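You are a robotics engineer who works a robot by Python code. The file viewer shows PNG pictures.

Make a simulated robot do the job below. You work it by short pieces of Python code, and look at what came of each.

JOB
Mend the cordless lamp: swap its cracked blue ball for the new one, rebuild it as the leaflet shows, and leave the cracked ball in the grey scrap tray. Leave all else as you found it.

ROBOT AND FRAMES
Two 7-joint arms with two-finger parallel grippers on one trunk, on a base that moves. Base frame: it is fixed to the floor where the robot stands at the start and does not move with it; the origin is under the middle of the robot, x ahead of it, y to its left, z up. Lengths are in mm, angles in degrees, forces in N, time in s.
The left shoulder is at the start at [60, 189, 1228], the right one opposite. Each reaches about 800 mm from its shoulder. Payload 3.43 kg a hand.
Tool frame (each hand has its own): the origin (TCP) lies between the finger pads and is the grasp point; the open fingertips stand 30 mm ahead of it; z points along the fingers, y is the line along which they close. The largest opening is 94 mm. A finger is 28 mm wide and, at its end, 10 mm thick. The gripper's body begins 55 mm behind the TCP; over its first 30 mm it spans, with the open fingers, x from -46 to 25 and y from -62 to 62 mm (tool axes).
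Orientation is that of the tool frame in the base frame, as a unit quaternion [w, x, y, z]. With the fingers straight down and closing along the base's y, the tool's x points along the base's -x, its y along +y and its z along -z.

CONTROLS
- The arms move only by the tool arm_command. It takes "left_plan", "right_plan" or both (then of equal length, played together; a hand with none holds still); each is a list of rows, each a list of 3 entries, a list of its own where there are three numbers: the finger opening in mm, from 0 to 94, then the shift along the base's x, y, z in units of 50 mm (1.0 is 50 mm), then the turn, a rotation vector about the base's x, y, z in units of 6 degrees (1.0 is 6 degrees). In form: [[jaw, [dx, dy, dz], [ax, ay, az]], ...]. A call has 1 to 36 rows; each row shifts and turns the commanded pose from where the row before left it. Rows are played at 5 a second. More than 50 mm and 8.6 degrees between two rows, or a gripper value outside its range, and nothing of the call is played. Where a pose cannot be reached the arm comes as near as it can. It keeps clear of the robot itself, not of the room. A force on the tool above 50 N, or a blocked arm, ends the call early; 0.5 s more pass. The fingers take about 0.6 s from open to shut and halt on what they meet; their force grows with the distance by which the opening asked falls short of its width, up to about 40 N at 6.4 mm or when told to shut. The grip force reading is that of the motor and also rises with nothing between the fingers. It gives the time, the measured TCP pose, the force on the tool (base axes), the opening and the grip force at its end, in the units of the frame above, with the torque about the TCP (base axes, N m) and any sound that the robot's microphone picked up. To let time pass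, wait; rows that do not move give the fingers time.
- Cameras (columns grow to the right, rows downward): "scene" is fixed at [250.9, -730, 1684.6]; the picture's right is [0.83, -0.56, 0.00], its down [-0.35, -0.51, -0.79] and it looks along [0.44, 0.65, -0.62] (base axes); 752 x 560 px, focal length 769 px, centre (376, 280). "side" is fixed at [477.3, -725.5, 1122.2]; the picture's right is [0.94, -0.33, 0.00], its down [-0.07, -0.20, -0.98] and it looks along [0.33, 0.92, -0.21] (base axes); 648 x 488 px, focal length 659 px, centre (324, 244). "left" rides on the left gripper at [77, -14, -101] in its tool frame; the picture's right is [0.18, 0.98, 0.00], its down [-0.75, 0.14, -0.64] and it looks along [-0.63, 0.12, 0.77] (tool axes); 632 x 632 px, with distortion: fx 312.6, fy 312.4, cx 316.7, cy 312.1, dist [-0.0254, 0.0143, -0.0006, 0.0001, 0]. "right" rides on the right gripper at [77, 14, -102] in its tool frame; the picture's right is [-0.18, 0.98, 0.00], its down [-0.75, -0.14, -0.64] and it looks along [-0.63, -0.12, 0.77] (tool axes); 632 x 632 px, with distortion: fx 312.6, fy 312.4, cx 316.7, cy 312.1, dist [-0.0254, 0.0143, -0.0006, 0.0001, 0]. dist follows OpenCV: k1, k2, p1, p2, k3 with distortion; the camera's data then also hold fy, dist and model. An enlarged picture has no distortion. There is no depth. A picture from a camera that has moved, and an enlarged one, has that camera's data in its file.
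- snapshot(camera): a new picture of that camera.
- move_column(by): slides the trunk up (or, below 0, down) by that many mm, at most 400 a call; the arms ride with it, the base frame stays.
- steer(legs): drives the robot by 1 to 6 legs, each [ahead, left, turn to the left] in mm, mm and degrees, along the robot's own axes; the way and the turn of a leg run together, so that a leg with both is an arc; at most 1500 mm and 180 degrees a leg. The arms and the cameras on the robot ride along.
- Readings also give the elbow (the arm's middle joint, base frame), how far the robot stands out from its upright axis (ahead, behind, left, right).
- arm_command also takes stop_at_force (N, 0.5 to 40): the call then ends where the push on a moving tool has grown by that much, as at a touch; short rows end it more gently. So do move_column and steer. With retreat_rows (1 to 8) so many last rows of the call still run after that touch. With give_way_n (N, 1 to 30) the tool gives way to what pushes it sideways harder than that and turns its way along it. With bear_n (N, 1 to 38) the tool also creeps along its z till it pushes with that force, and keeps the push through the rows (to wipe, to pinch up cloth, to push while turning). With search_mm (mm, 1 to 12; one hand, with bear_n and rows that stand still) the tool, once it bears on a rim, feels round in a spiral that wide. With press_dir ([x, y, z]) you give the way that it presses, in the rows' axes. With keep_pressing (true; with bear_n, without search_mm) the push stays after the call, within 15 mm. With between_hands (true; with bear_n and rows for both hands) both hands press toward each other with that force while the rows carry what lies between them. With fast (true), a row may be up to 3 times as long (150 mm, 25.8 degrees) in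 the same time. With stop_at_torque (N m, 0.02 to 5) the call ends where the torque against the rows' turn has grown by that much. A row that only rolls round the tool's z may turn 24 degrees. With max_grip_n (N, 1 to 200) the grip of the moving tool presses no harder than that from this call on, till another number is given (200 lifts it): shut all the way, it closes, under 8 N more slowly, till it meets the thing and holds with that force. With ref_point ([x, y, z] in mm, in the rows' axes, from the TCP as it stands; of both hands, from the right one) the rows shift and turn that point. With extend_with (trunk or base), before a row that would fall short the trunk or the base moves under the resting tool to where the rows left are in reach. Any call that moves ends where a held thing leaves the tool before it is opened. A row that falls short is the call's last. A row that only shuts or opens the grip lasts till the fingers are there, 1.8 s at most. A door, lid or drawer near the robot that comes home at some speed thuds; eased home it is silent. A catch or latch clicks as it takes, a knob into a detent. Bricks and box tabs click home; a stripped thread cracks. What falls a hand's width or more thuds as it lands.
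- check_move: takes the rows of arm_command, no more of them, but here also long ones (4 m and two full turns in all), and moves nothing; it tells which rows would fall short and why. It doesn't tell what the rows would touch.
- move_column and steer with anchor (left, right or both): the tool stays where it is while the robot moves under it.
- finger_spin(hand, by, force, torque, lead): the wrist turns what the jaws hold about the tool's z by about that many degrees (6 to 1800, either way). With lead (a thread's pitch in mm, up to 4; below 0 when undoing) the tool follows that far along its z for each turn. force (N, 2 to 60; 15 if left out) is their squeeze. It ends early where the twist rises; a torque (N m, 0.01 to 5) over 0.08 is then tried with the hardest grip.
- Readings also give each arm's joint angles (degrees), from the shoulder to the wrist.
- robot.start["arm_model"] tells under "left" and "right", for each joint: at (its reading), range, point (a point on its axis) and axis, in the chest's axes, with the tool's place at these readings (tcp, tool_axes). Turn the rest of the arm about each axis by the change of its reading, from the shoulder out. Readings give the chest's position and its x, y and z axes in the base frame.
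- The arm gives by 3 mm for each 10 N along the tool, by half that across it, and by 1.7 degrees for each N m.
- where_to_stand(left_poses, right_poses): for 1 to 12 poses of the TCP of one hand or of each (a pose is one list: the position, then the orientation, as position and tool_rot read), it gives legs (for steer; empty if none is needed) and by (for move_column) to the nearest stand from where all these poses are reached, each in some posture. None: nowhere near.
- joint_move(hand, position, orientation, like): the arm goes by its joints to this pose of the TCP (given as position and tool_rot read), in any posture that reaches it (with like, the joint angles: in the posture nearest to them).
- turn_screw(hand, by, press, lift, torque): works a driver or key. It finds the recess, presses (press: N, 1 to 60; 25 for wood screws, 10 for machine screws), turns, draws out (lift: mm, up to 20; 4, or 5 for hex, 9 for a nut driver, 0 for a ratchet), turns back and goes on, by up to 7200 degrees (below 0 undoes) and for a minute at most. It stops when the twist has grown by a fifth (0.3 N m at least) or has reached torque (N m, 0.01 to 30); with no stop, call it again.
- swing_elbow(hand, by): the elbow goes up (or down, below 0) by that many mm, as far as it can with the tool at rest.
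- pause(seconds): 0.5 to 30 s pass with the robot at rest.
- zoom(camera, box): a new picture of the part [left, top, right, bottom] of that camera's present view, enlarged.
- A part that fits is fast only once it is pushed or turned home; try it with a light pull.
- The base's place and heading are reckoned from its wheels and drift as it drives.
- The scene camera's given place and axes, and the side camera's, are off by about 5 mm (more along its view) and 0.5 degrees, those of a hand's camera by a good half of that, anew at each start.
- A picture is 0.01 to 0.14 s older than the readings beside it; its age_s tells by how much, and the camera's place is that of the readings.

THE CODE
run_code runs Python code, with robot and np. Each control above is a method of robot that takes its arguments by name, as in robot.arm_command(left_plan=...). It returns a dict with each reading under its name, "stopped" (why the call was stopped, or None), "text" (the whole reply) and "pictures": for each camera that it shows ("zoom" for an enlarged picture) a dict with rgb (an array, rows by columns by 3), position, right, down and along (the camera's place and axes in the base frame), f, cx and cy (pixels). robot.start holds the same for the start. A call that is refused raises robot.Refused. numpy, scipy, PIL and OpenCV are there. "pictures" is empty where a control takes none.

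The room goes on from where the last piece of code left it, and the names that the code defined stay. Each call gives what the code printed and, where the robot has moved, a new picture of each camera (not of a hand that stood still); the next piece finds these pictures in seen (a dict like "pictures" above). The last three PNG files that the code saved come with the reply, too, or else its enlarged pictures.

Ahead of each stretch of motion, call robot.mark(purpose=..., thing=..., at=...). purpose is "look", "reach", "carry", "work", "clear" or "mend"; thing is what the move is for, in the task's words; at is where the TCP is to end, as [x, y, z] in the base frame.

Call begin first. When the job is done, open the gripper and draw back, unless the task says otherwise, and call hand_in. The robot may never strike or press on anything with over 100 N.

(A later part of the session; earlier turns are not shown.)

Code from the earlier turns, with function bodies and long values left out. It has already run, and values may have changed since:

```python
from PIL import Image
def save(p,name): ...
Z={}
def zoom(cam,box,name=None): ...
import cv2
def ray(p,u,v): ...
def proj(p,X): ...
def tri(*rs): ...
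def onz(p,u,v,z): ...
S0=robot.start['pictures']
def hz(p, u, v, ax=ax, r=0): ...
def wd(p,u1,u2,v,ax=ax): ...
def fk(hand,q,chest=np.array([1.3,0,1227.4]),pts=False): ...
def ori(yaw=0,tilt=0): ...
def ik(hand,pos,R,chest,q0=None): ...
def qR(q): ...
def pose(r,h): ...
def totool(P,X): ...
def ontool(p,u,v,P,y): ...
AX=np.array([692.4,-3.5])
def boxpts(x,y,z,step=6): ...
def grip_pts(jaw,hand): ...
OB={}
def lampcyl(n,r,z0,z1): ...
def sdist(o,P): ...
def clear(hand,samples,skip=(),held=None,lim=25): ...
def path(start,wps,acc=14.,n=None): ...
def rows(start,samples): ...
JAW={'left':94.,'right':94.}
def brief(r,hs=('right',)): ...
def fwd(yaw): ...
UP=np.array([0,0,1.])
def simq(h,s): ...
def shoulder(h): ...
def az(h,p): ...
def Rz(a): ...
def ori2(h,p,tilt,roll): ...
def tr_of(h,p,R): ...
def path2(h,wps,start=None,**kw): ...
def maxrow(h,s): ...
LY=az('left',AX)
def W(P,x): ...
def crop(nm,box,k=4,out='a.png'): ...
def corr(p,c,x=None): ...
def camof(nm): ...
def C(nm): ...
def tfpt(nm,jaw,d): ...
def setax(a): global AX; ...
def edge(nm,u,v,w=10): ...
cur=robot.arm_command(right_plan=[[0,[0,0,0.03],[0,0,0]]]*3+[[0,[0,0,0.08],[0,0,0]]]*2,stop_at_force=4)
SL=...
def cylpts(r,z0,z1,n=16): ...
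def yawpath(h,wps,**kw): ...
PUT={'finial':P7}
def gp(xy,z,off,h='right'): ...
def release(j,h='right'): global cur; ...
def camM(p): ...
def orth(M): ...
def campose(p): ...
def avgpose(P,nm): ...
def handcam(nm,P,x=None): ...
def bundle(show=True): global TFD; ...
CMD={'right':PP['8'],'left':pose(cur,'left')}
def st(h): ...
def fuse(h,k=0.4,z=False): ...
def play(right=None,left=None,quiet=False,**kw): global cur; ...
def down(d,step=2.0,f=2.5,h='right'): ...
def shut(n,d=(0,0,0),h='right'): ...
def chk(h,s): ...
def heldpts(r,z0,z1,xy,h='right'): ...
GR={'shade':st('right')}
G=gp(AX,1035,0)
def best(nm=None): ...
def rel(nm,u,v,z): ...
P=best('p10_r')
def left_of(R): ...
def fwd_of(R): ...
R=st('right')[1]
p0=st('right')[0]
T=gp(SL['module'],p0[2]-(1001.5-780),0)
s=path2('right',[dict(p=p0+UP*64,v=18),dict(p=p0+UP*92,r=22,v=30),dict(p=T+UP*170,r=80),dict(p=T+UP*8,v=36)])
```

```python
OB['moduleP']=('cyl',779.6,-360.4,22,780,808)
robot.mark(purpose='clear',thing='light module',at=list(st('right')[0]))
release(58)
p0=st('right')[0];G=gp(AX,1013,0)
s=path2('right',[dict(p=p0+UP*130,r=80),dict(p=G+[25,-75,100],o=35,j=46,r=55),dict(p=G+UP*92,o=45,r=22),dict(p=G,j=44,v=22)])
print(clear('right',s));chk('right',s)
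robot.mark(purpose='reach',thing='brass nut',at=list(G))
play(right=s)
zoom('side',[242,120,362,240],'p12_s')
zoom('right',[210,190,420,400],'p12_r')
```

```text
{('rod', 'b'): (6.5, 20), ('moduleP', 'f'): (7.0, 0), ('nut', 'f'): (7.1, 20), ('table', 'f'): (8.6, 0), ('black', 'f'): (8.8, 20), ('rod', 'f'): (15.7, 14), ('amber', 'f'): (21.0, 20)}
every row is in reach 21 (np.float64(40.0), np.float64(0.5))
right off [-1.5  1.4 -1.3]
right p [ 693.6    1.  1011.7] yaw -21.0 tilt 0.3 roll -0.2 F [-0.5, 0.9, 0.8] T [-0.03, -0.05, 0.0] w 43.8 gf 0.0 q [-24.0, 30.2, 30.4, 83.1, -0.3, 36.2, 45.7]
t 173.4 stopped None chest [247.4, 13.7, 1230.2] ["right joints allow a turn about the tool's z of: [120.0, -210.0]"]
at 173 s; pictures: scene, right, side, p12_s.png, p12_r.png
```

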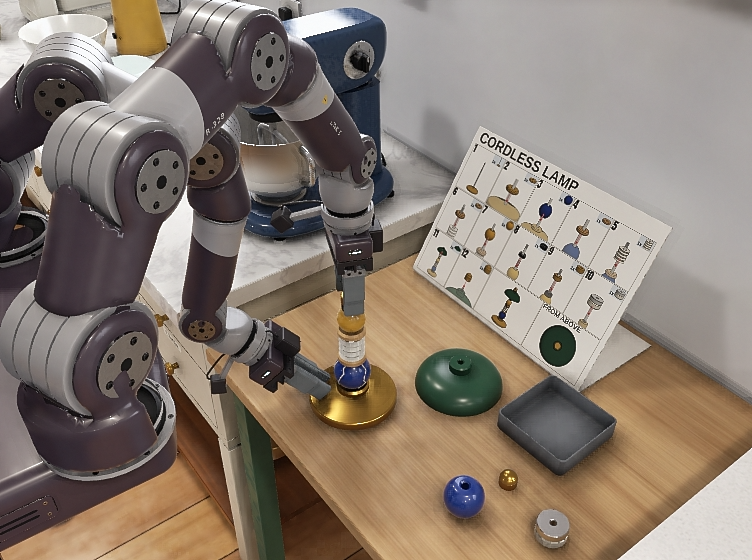

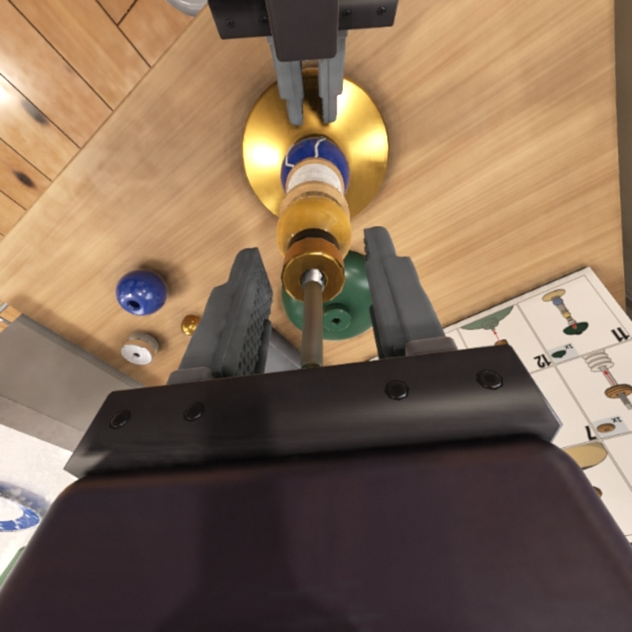

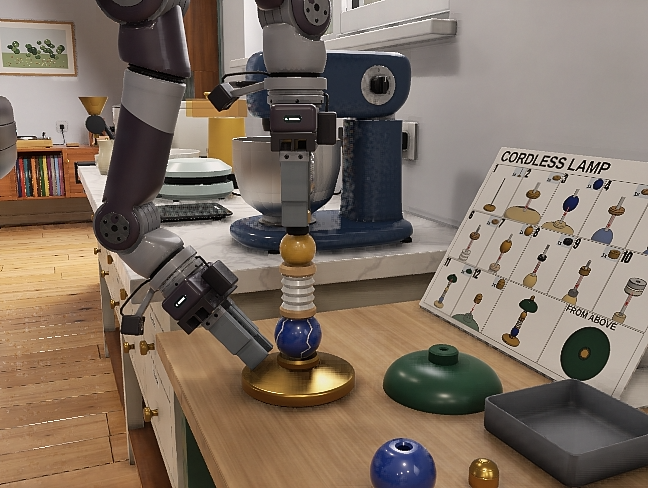

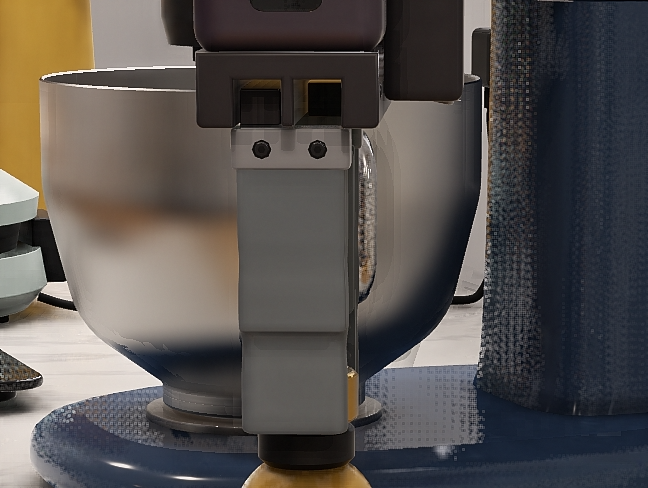

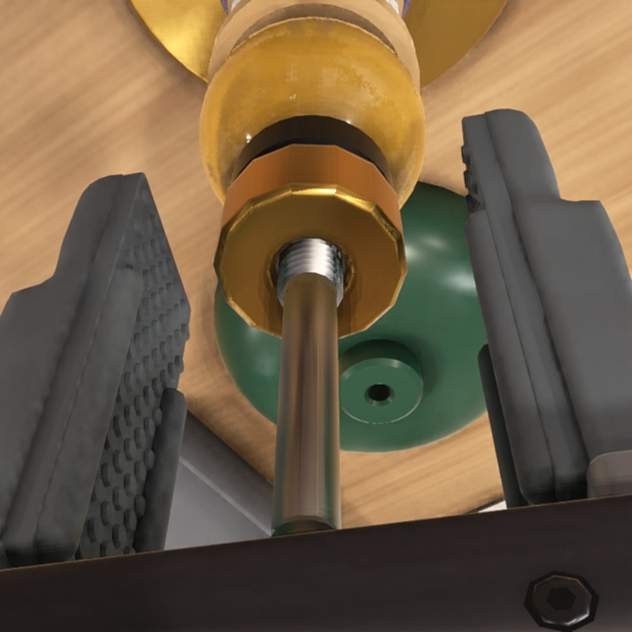

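```python
rel('p12_r',311,263,993.0)
P=best('p12_r');p=C('p12_s');print(P[0],campose(Z['p12_r'])[0])
for nm,uv in (('scrA',(261.5,149.5)),('scrB',(317.5,149.5))): print(proj(p,W(P,tfpt(nm,44,TFD[nm]))),uv)
print(proj(p,W(P,(0,-32,30))),proj(p,W(P,(0,0,25))),proj(p,np.r_[AX,986]),edge('p12_s',259,447),edge('p12_s',355,447))
```

```text
world [693.94  -0.26 993.  ] ahead 0.09 left -0.82
[ 694.15    0.54 1011.92] [ 694.34    0.45 1011.58]
[262.79 146.95] (261.5, 149.5)
[318.59 146.96] (317.5, 149.5)
[295.83 430.65] [303.42 392.95] [307.33 396.41] 257.81786447638603 354.14005858659834
at 173 s; pictures: none, as the robot has not moved
```

```python
p,R,j=st('right')
robot.mark(purpose='work',thing='unscrew the brass nut',at=[*AX,1020])
play(right=[(p+1.0*fwd_of(R)-0.8*left_of(R)+0.8*UP,R,35.)])
NUT0=st('right')
cur=robot.finger_spin(hand='right',by=-1800,force=18,torque=0.8,lead=-1.5); brief(cur,('right','left'))
zoom('side',[242,150,362,240],'p13_s')
zoom('right',[210,190,420,400],'p13_r')
```

```text
right off [-0.55 -0.66 -0.48]
right p [ 694.6   -1.6 1012.8] yaw -21.0 tilt 0.2 roll -0.1 F [-0.5, -0.1, -0.2] T [0.0, 0.01, -0.02] w 35.0 gf 0.2 q [-23.7, 30.1, 30.4, 83.2, -0.2, 36.3, 45.4]
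t 173.9 stopped None chest [247.5, 13.5, 1230.2] ["right joints allow a turn about the tool's z of: [120.0, -210.0]"]
right p [ 695.8   -1.1 1016. ] yaw 169.2 tilt 0.3 roll -0.1 F [-0.3, -0.8, 0.3] T [0.0, 0.0, -0.01] w 47.5 gf 0.1 q [-23.6, 30.1, 29.8, 83.1, 0.2, 37.3, -145.1]
left p [638.6  30.8 830.7] yaw -28.4 tilt 45.5 roll -0.1 F [-1.6, 0.3, 13.4] T [-0.1, -0.05, -0.01] w 15.9 gf 0.1 q [-27.2, 51.8, 57.1, 85.8, -1.4, -60.3, -0.4]
t 234.7 stopped None chest [247.5, 13.6, 1230.2] ['fingers rolled: -910.0', 'strokes: 6']
at 235 s; pictures: scene, right, side, p13_s.png, p13_r.png
```

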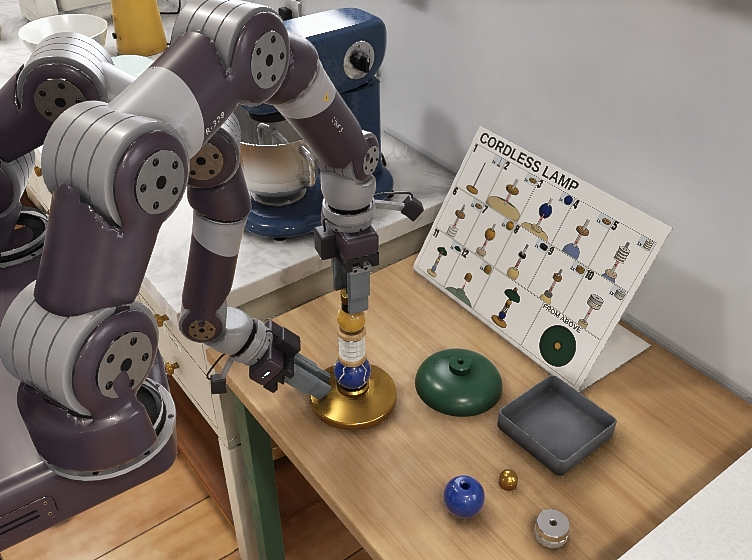

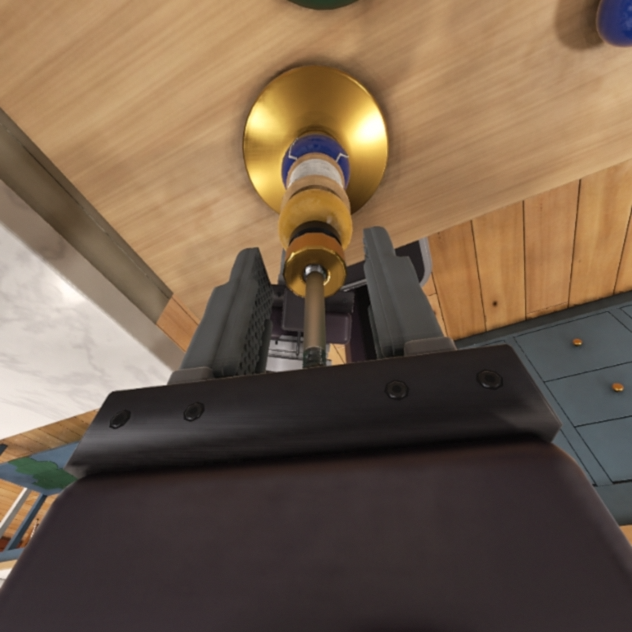

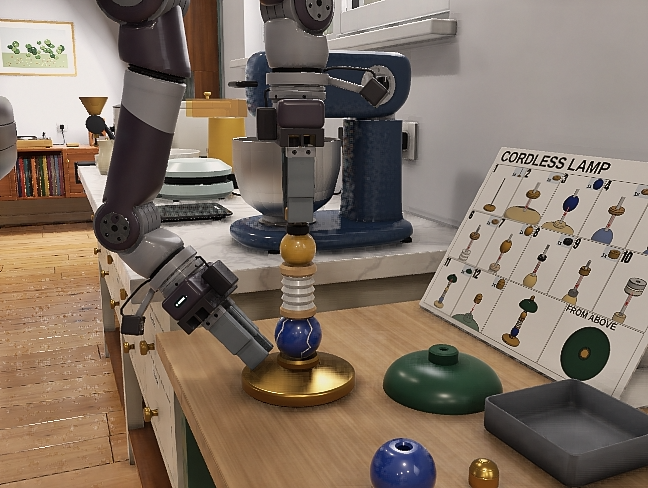

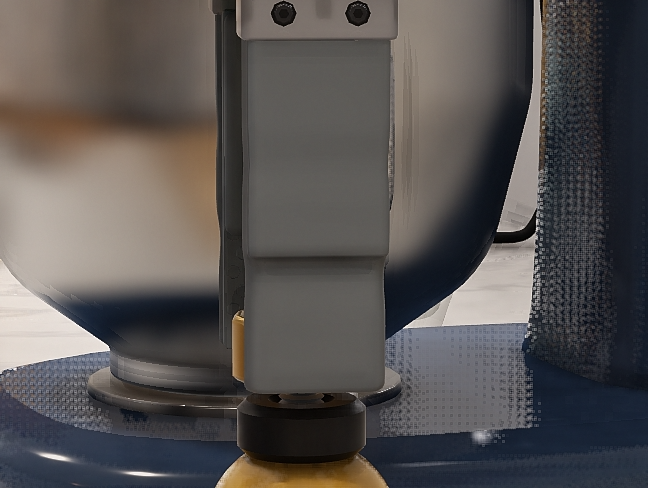

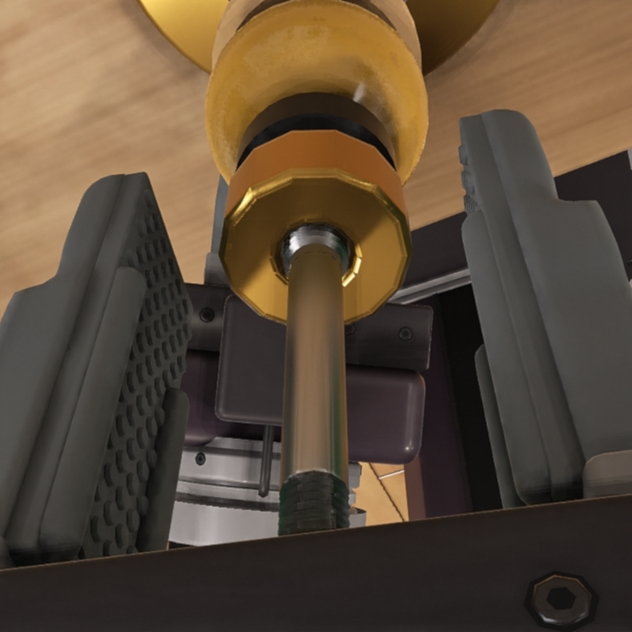

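```python
cur=robot.finger_spin(hand='right',by=-1800,force=15,lead=-1.5); brief(cur,('right',)); print(cur['text'][-300:])
zoom('side',[242,150,362,240],'p14_s')
zoom('right',[210,190,420,400],'p14_r')
```

```text
right p [ 696.8   -0.8 1025.5] yaw 169.4 tilt 0.5 roll 0.3 F [0.2, -0.3, -1.1] T [-0.02, -0.01, -0.03] w 28.1 gf 11.7 q [-23.7, 29.3, 29.3, 83.1, 0.0, 38.7, -145.2]
t 292.4 stopped it has come off its thread and is still held chest [247.2, 14.0, 1229.6] ['fingers rolled: -720.0', 'strokes: 5', 'stopped: it has come off its thread and is still held']
, 188.0]
robot x, y, heading: [249.4, 12.0, 0.5]
stands out: [551.0, 250.0, 277.0, 275.0]
chest position: [247.2, 14.0, 1229.6]
chest axes: [[1.0, 0.0098, -0.0008], [-0.0098, 1.0, -0.0001], [0.0008, 0.0001, 1.0]]
fingers rolled: -720.0
strokes: 5
stopped: it has come off its thread and is still held
at 292 s; pictures: scene, right, side, p14_s.png, p14_r.png
```

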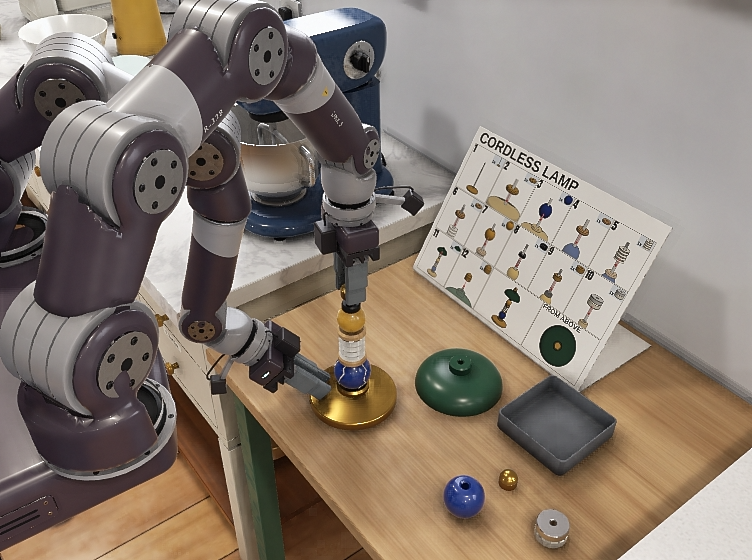

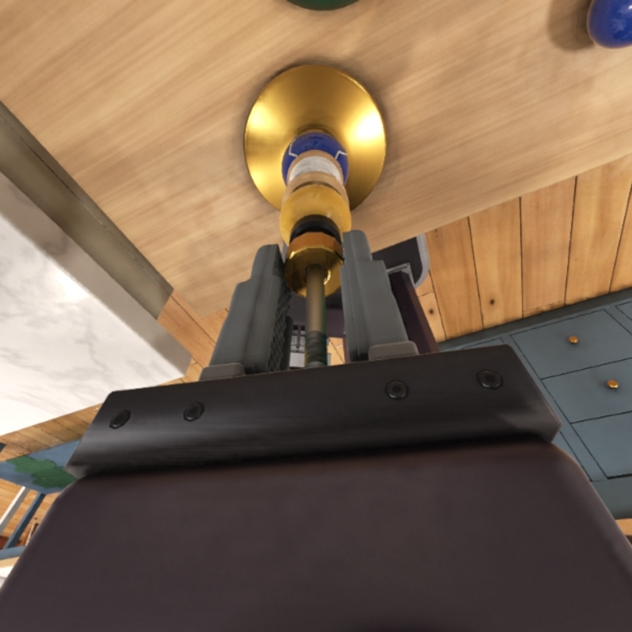

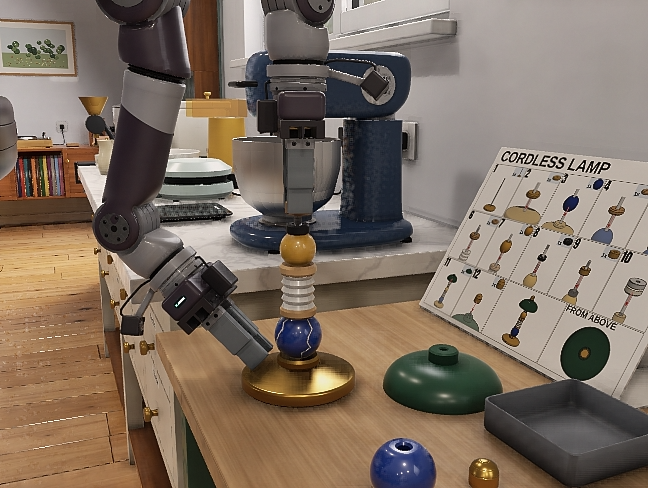

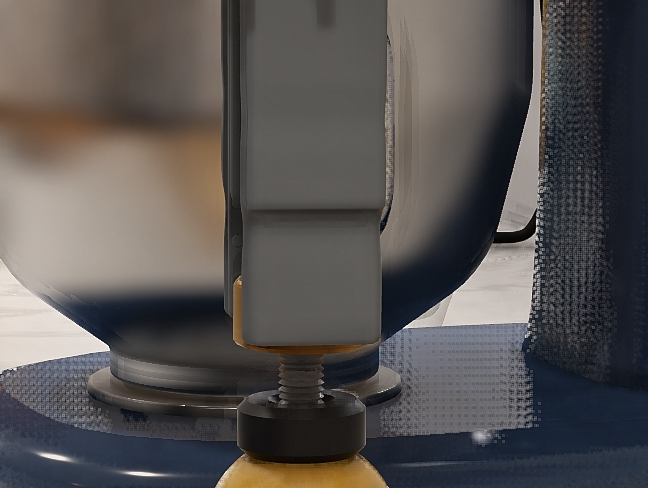

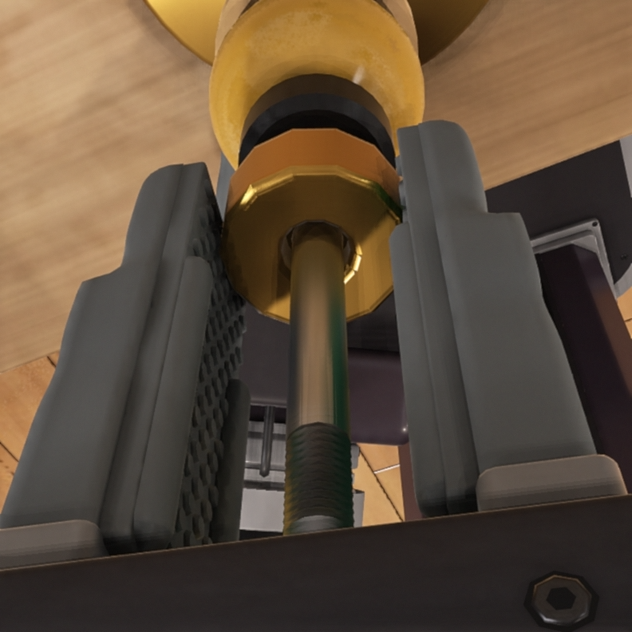

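```python
Pn=(np.r_[(pose(cur,'right')[0]+campose(Z['p14_r'])[0])/2],pose(cur,'right')[1]); print(Pn[0])
CMD['right']=Pn; JAW['right']=0; CMD['left']=pose(cur,'left'); JAW['left']=16
LPRESS=st('left')
del OB['nut']
p0=st('right')[0]; T=np.r_[SL['nut'],780+33]
s=yawpath('right',[dict(p=p0+UP*72,v=16),dict(p=p0+UP*100,r=22,v=30),dict(p=T+UP*200,y=100,r=80),dict(p=T+UP*60,y=65,r=40),dict(p=T+UP*8,y=62,v=30)])
print(clear('right',[(p,R,29) for p,R,j in s],held=heldpts(15,992,1006,AX)));chk('right',s)
l0=st('left')[0]
sL=[st('left')]*8+path2('left',[dict(p=l0+UP*35-fwd(LY)*12,r=20,v=20),dict(p=[590,145,905],t=45,v=30)])
print(clear('left',sL));chk('left',sL)
robot.mark(purpose='carry',thing='brass nut',at=list(T))
play(right=s,left=sL)
down(14,2.0,f=3)
PUT['nut']=st('right')
zoom('side',[252,145,344,260],'k_s')
zoom('right',[210,180,420,390],'p15_r')
```

```text
[ 696.14   -1.22 1025.46]
{('table', 'h'): (6.9, 23), ('rod', 'f'): (8.9, 0), ('rod', 'h'): (9.7, 0), ('table', 'f'): (10.5, 23), ('black', 'h'): (19.9, 0), ('black', 'f'): (23.5, 0)}
every row is in reach 24 (np.float64(32.4), np.float64(7.4))
{('base', 'f'): (-0.4, 0), ('dome', 'f'): (5.7, 7), ('ball', 'f'): (7.5, 7), ('brass', 'f'): (9.4, 7), ('table', 'f'): (19.1, 0)}
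every row is in reach 17 (np.float64(27.0), np.float64(3.7))
right off [-0.9  1.  -1.1]
left off [-1.4 -1.3 -4.5]
right p [ 764.1 -149.   819.9] yaw 62.2 tilt 0.2 roll -0.2 F [-0.5, 0.3, -1.1] T [0.05, 0.01, 0.0] w 28.0 gf 15.8 q [-2.8, 65.3, 28.8, 58.6, -0.6, 27.0, -58.3]
left p [588.6 143.7 900.5] yaw -12.3 tilt 44.3 roll 0.3 F [-0.2, 0.0, 0.1] T [0.0, 0.03, 0.02] w 16.0 gf 0.1 q [-12.1, 33.2, 66.1, 108.1, -0.3, -71.7, -0.6]
t 297.7 stopped None chest [248.0, 13.5, 1231.8] ["left joints allow a turn about the tool's z of: [170.0, -170.0]", "right joints allow a turn about the tool's z of: [230.0, -110.0]"]
right off [-0.54  1.6   8.64]
right p [ 764.1 -148.   815.2] yaw 62.2 tilt 0.1 roll -0.1 F [-0.5, 1.0, 0.3] T [0.01, 0.01, -0.04] w 28.0 gf 15.8 q [-2.8, 66.0, 28.7, 58.2, -0.6, 26.9, -58.3]
t 299.0 stopped stopped in row 4 (right hand): the force on the tool changed by as much as was asked; the commanded pose now lies on the row's line, as far along as the tool got chest [248.0, 13.6, 1231.7] ["right joints allow a turn about the tool's z of: [230.0, -110.0]", "stopped in row 4 (right hand): the force on the tool changed by as much as was asked; the commanded pose now lies on the row's line, as far along as the tool got"]
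at 299 s; pictures: scene, right, left, side, k_s.png, p15_r.png
```

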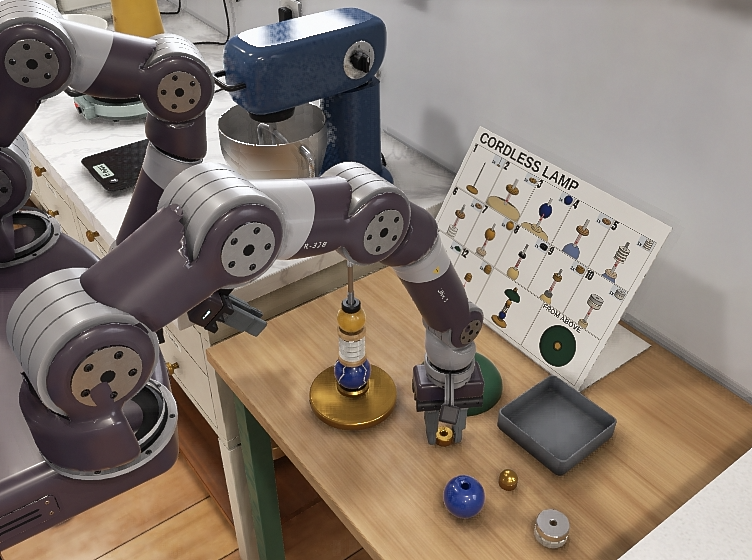

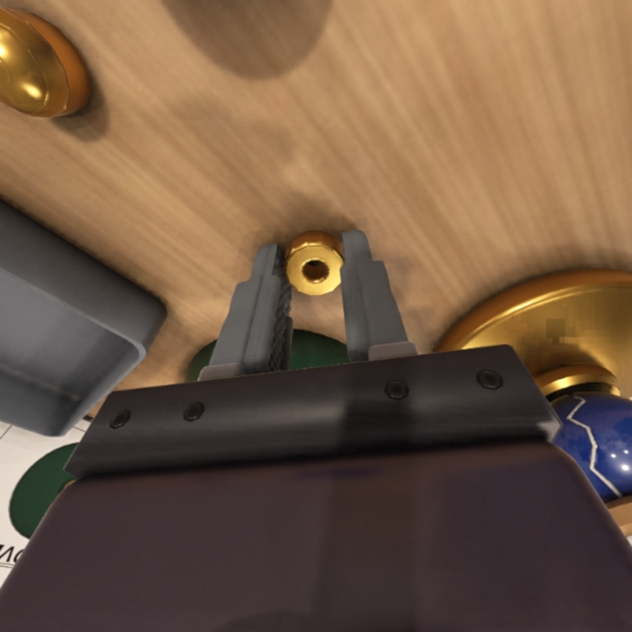

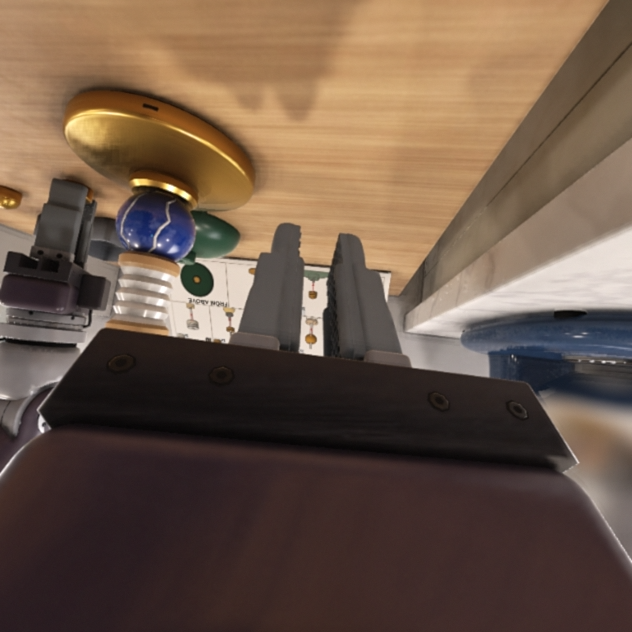

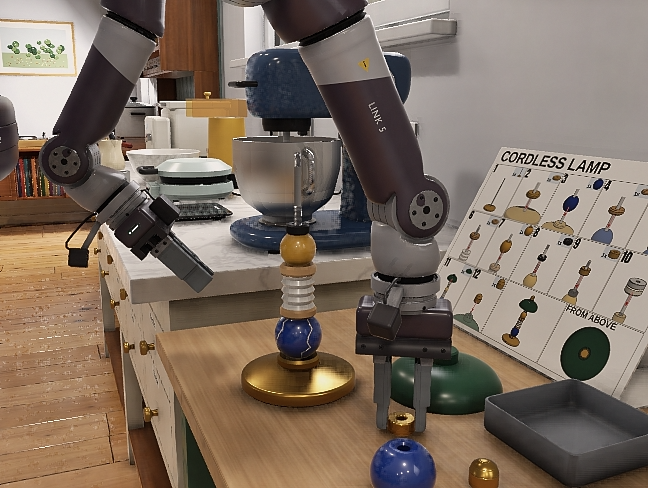

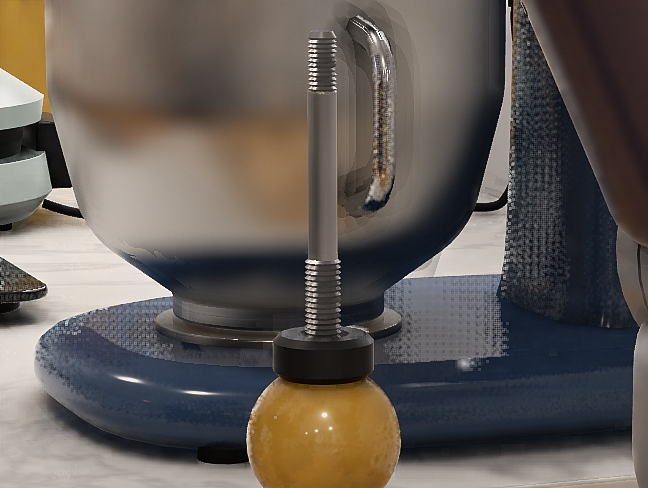

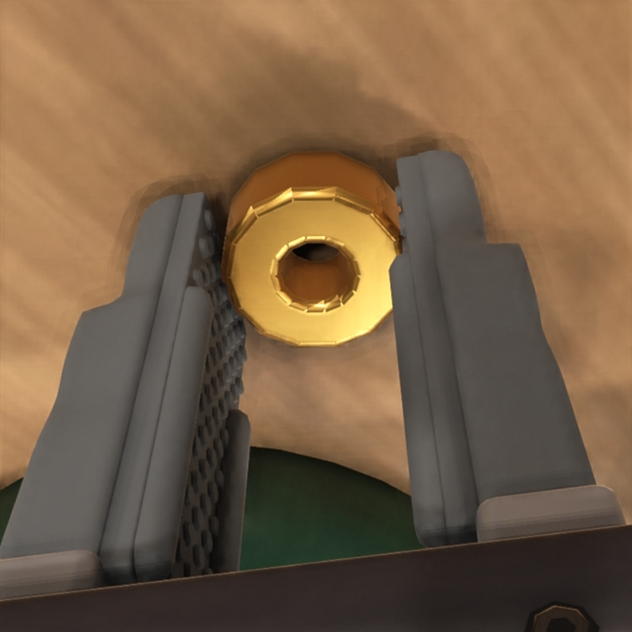

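```python
p=C('k_s');print(wd(p,307,337,180,AX),wd(p,247,401,432,AX),wd(p,273,374,355,AX),hz(p,322,32,AX))
OB['nutP']=('cyl',764.2,-149,15,780,794)
TILT=50;OFF=13.0;CD=30.0
robot.mark(purpose='clear',thing='brass nut',at=list(st('right')[0]))
release(42)
def to_rod(G,j,lift=90,back=55,up=35):
    p0=st('right')[0]; f=fwd(az('right',AX))
    pre=G-f*back+UP*up
    return path2('right',[dict(p=p0+UP*lift,r=lift*0.6),dict(p=pre,t=TILT,o=0,j=j,r=35),dict(p=G,v=22)])
G=gp(AX,967.5+1.5+CD,OFF)
s=to_rod(G,44,lift=110)
print(G,clear('right',s));chk('right',s);print(simq('right',s)[::2])
```

```text
(8.2, array([ 695.04,   -0.4 , 1021.36])) (42.8, array([694.88,  -0.96, 950.96])) (27.9, array([695.  ,  -0.64, 972.72])) 1061.5100166506531
[683.25  -5.74 999.  ] {('nutP', 'f'): (5.9, 0), ('amber', 'f'): (7.0, 16), ('black', 'f'): (8.0, 15), ('table', 'f'): (12.3, 0), ('rod', 'f'): (17.0, 15), ('rod', 'b'): (24.7, 16)}
every row is in reach 17 (np.float64(40.7), np.float64(6.3))
[[ -3.  66.  28.  58.  -0.  28. -59.   0.]
 [ -3.  55.  30.  65.  -0.  29. -59.   0.]
 [ -5.  38.  35.  80.  -0.  20. -50.   0.]
 [ -9.  27.  42.  91.  -0.   3. -39.   0.]
 [-12.  17.  48. 101.   0. -12. -28.   0.]
 [-17.   9.  53. 109.   0. -28. -16.   0.]
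 [-21.   3.  58. 115.  -0. -42.  -5.   0.]
 [-24.   8.  60. 108.  -0. -47.  -0.   0.]
 [-24.  14.  60. 102.  -0. -46.  -0.   0.]]
at 300 s; pictures: scene, right, side
```

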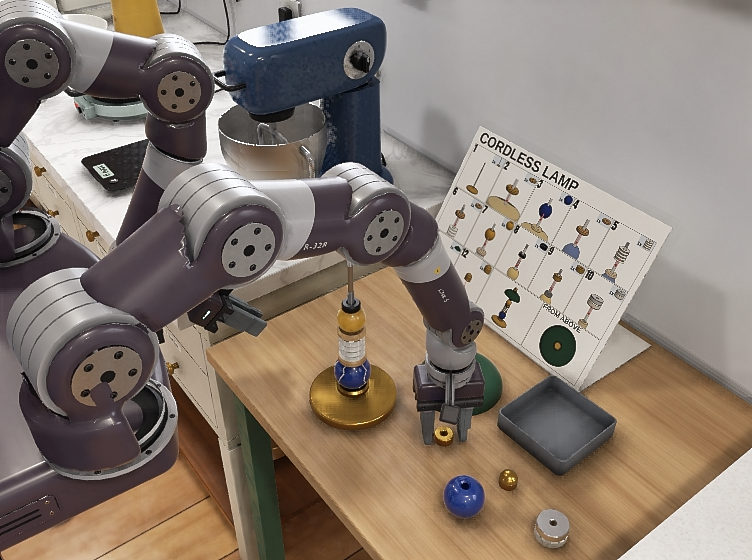

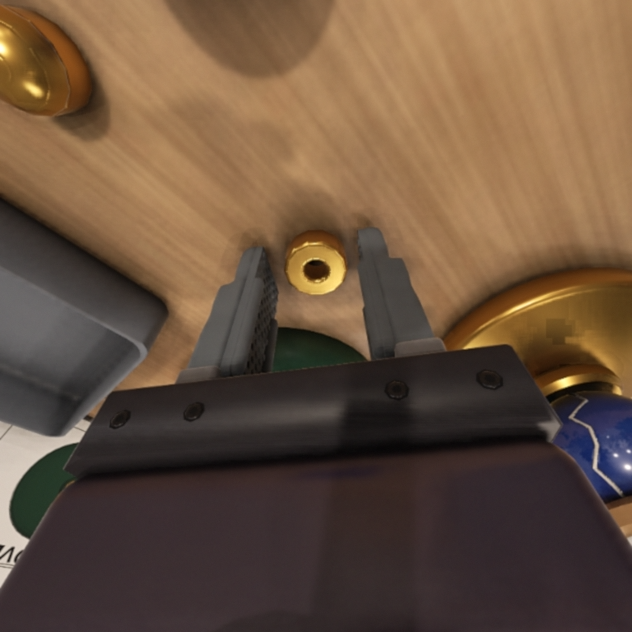

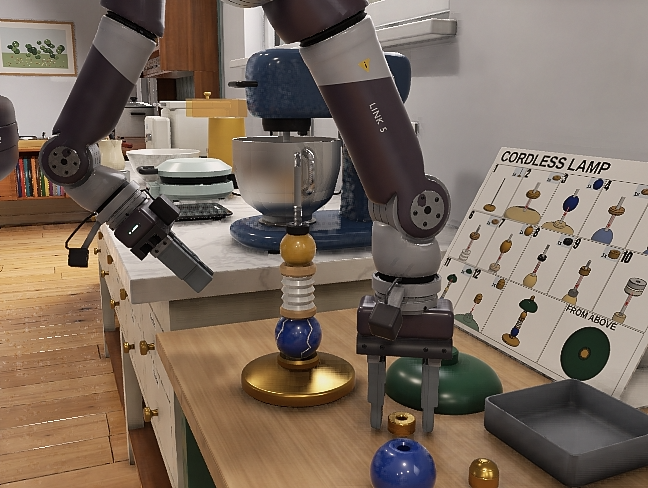

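```python
robot.mark(purpose='reach',thing='black ring',at=list(G))
play(right=s)
zoom('side',[232,165,352,255],'p16_s')
zoom('right',[220,150,410,340],'p16_r')
```

```text
right off [ 1.85 -1.06  2.  ]
right p [ 685.1   -6.8 1001. ] yaw 24.2 tilt 49.8 roll 0.2 F [-0.7, 0.7, -1.3] T [0.0, 0.02, 0.02] w 43.1 gf 0.0 q [-23.3, 6.2, 64.7, 100.4, -0.5, -41.1, 0.4]
t 304.0 stopped None chest [246.6, 14.5, 1219.2] ["right joints allow a turn about the tool's z of: [170.0, -170.0]"]
at 304 s; pictures: scene, right, side, p16_s.png, p16_r.png
```

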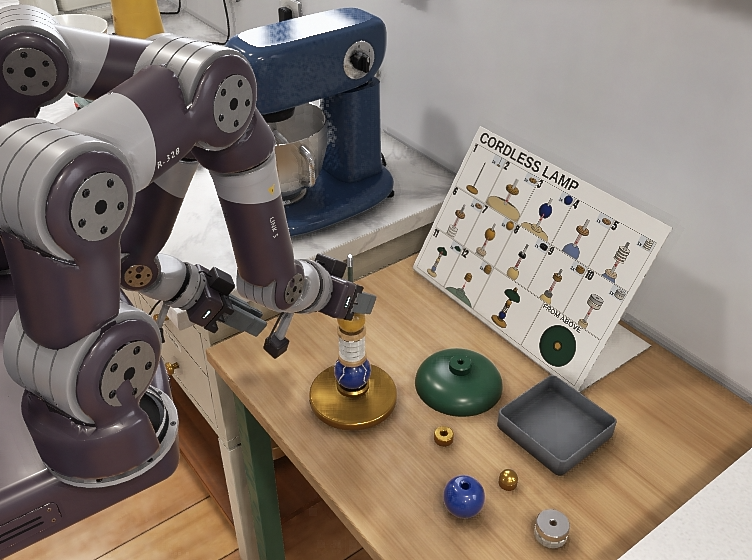

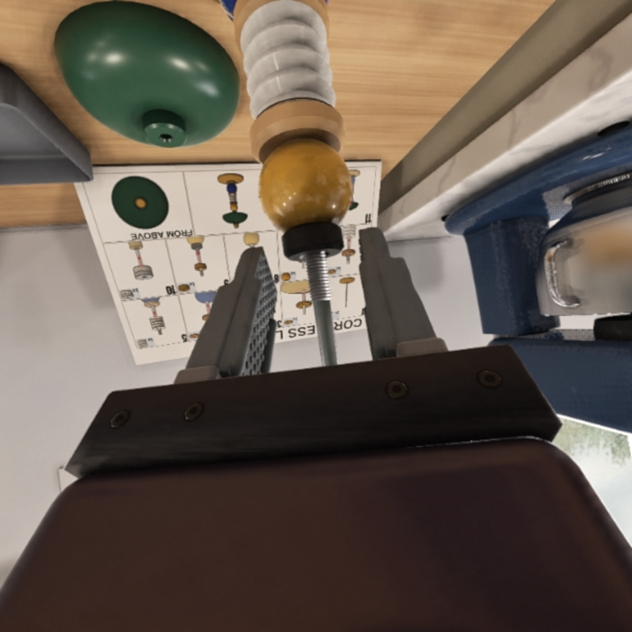

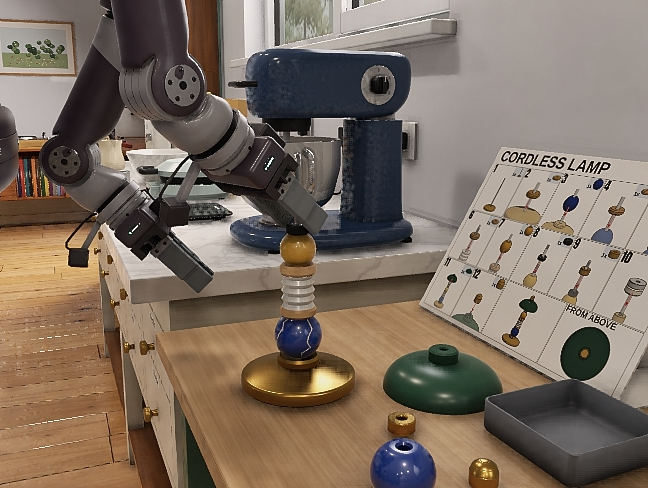

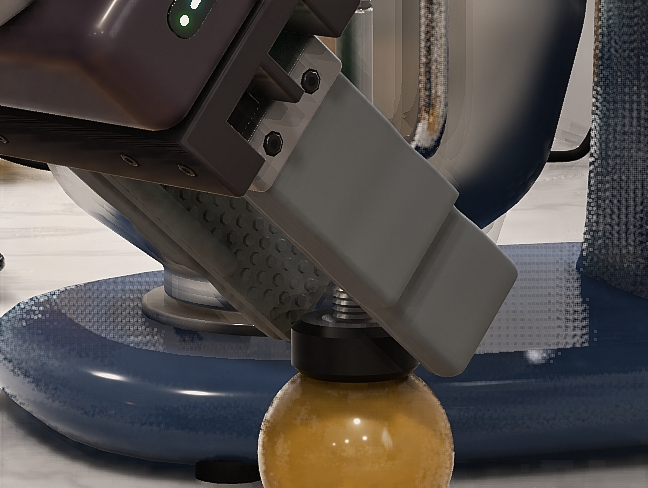

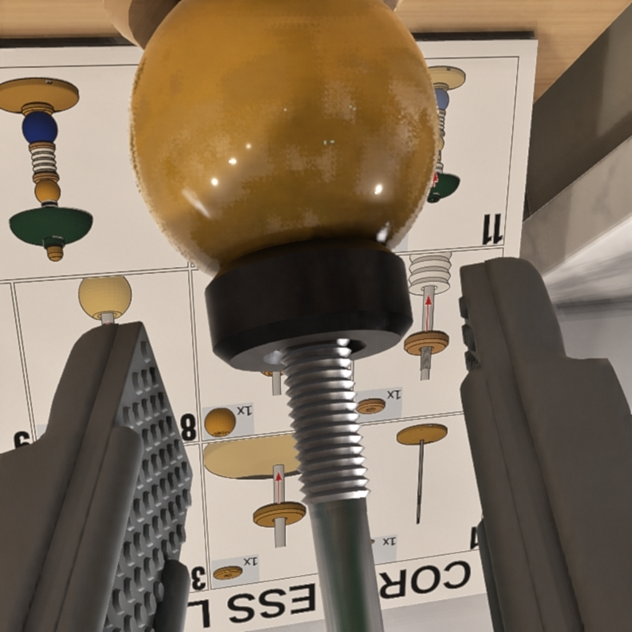

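```python
def onplane(nm,u,v,off=None):
    off=OFF if off is None else off
    P=best(nm);o,d=ray(handcam(nm,P),u,v);f=fwd_of(P[1]);X=o+d*((off-(o-P[0])@f)/(d@f));r=X-P[0]
    return round(float(r@left_of(P[1])),2),round(float(r[2]),2)
def sideoff(nm,obs,jaw,hn=None):
    """how far the real hand lies from the reckoned one: along the picture's right and up"""
    P=best(hn);p=C(nm);out=[]
    for ft,uv in obs.items():
        X=W(P,tfpt(ft,jaw,TFD[ft]));dep=(X-p['position'])@p['along'];e=(np.array(uv)-proj(p,X))*dep/p['f'];out.append([e[0],-e[1]])
    print('hand seen off by (right, up):',np.round(out,2).tolist());return P,np.mean(out,0)
VD=np.r_[AX-S0['side']['position'][:2],0];VD/=np.linalg.norm(VD);VR=np.cross(VD,UP)
def solve(P,e,lat):
    """offset of the rod's axis from the TCP, (ahead,left), from side offset e and hand-camera lateral"""
    f=fwd_of(P[1]);l=left_of(P[1]);c=(np.r_[AX,0]-P[0])@VR-e[0]
    a=(c-lat*(l@VR))/(f@VR);print('axis ahead %.2f left %.2f  tcp z %.2f'%(a,lat,P[0][2]+e[1]),'reckoned',P[0],'reckoned ahead/left %.2f %.2f'%((np.r_[AX,0]-P[0])@f,(np.r_[AX,0]-P[0])@l));return a
print(onplane('p16_r',312,350),onplane('p16_r',339,505),onplane('p16_r',354,630))
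P,e=sideoff('p16_s',{'led':(184.5,20.5),'scrA':(273,143),'scrB':(310.5,81)},44,'p16_r')
solve(P,e,onplane('p16_r',339,505)[0])
```

```text
(1.08, -22.09) (1.74, -0.38) (1.34, 16.92)
hand seen off by (right, up): [[-1.32, 0.0], [-1.51, 0.07], [-1.41, 0.03]]
axis ahead 14.80 left 1.74  tcp z 1000.41 reckoned [ 684.14   -6.86 1000.37] reckoned ahead/left 12.64 1.41
at 304 s; pictures: none, as the robot has not moved
```

```python
def overlay(nm,P,jaw,out,extra=(),box=None,k=2):
    p=handcam(nm,P) if camof(nm)=='right' else C(nm)
    im=cv2.resize(Z[nm]['rgb'],None,fx=k,fy=k,interpolation=cv2.INTER_CUBIC).copy()
    def pl(X,c): cv2.polylines(im,[np.round((proj(p,np.array(X))+0.5)*k*16-8).astype(np.int32)],False,c,1,cv2.LINE_AA,4)
    for sg in (1,-1):
        for y,c in ((jaw/2,(255,0,0)),(jaw/2+10,(0,255,255))):
            pl([W(P,x) for x in [(14,sg*y,5),(14,sg*y,30),(-14,sg*y,30),(-14,sg*y,5)]],c)
    a=np.linspace(0,2*np.pi,60)
    for c0,r in extra: pl(np.array(c0)+r*np.c_[np.cos(a),np.sin(a),0*a],(0,255,0))
    if box: im=im[box[1]*k:box[3]*k,box[0]*k:box[2]*k]
    Image.fromarray(im).save(out)
Pc=(P[0]+VR*e[0],P[1])
overlay('p16_s',Pc,44,'a.png',[(np.r_[AX,978],14),(np.r_[AX,969],14)],box=(220,160,560,420),k=3)
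overlay('p16_r',Pc,44,'b.png',[(np.r_[AX,978],14),(np.r_[AX,969],14)],box=(60,200,600,560),k=2)
```

```text
at 304 s; pictures: a.png, b.png
```

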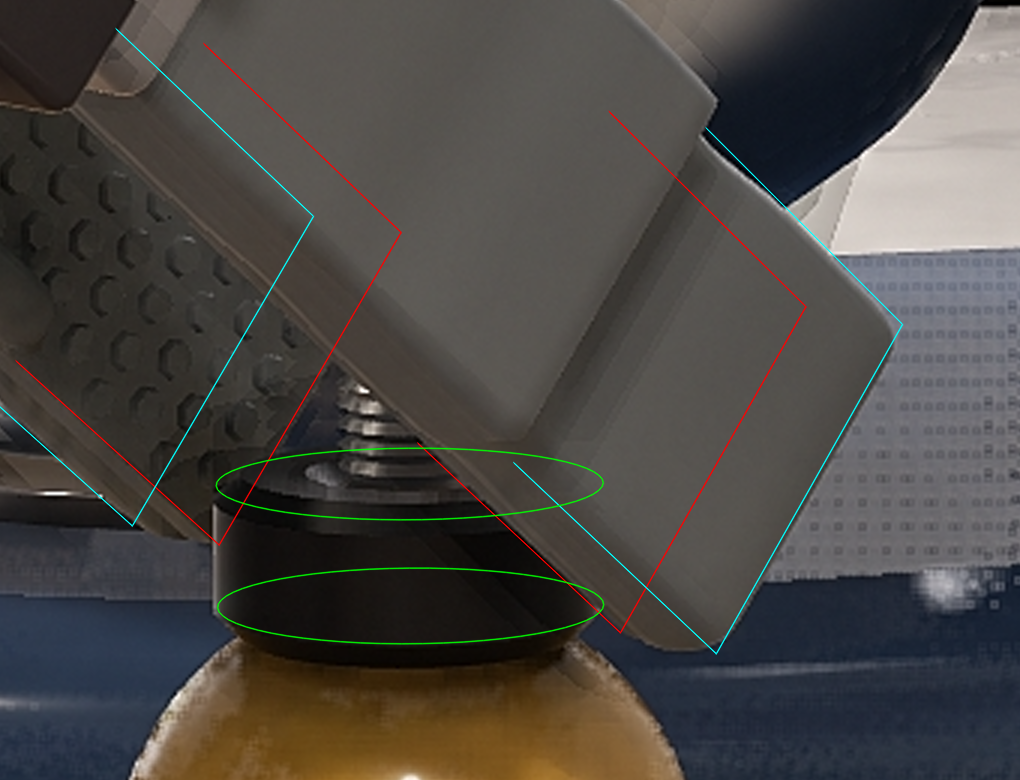

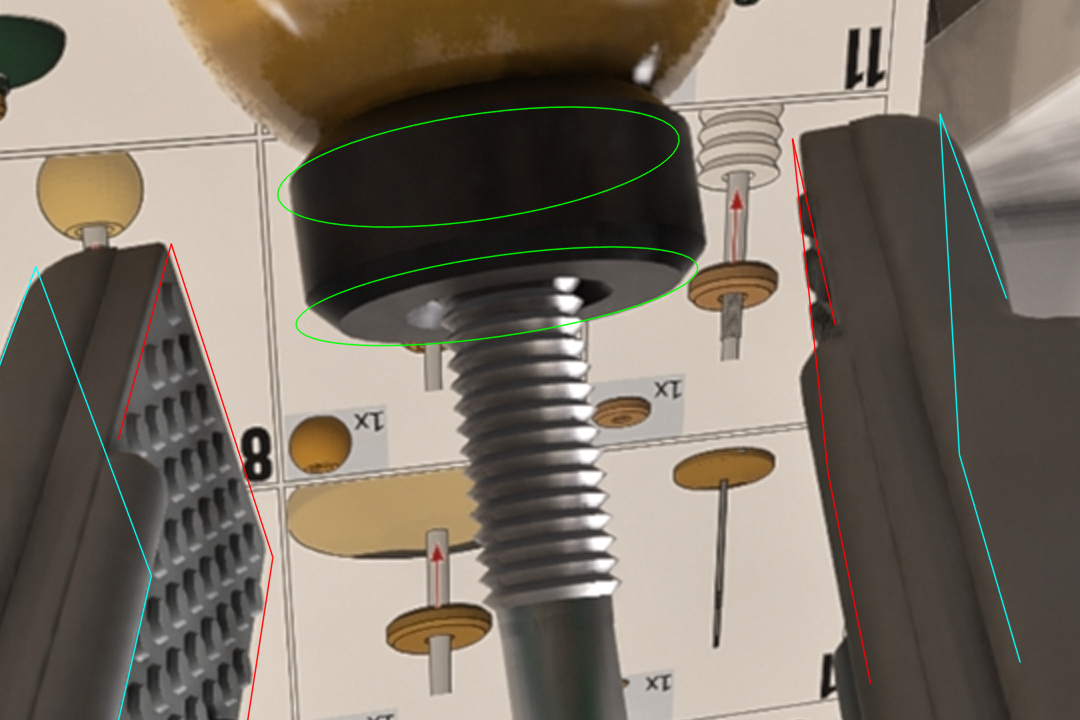

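```python
def nudge(a,l,u,h='right'):
    R=st(h)[1]; return a*fwd_of(R)+l*left_of(R)+u*UP
def grasp(n,d,jmid,h='right'):
    p,R,j=st(h); d=np.array(d)
    return play(**{h:[(p+d,R,jmid),(p+d,R,0.)]},max_grip_n=n)
robot.mark(purpose='carry',thing='black ring',at=list(gp(SL['black'],812,OFF)))
grasp(16,nudge(1.7,1.3,-2.0),35)
zoom('side',[232,165,352,255],'p17_s')
zoom('right',[220,150,410,340],'p17_r')
```

```text
right off [-0.91 -2.12  0.2 ]
right p [684.1  -6.4 998. ] yaw 24.2 tilt 50.0 roll 0.2 F [0.0, -0.2, 0.1] T [0.04, 0.03, 0.0] w 28.4 gf 14.4 q [-23.5, 7.0, 65.1, 99.7, -0.3, -41.9, 0.3]
t 305.3 stopped None chest [246.5, 14.6, 1219.2] ["right joints allow a turn about the tool's z of: [170.0, -170.0]"]
at 305 s; pictures: scene, right, side, p17_s.png, p17_r.png
```

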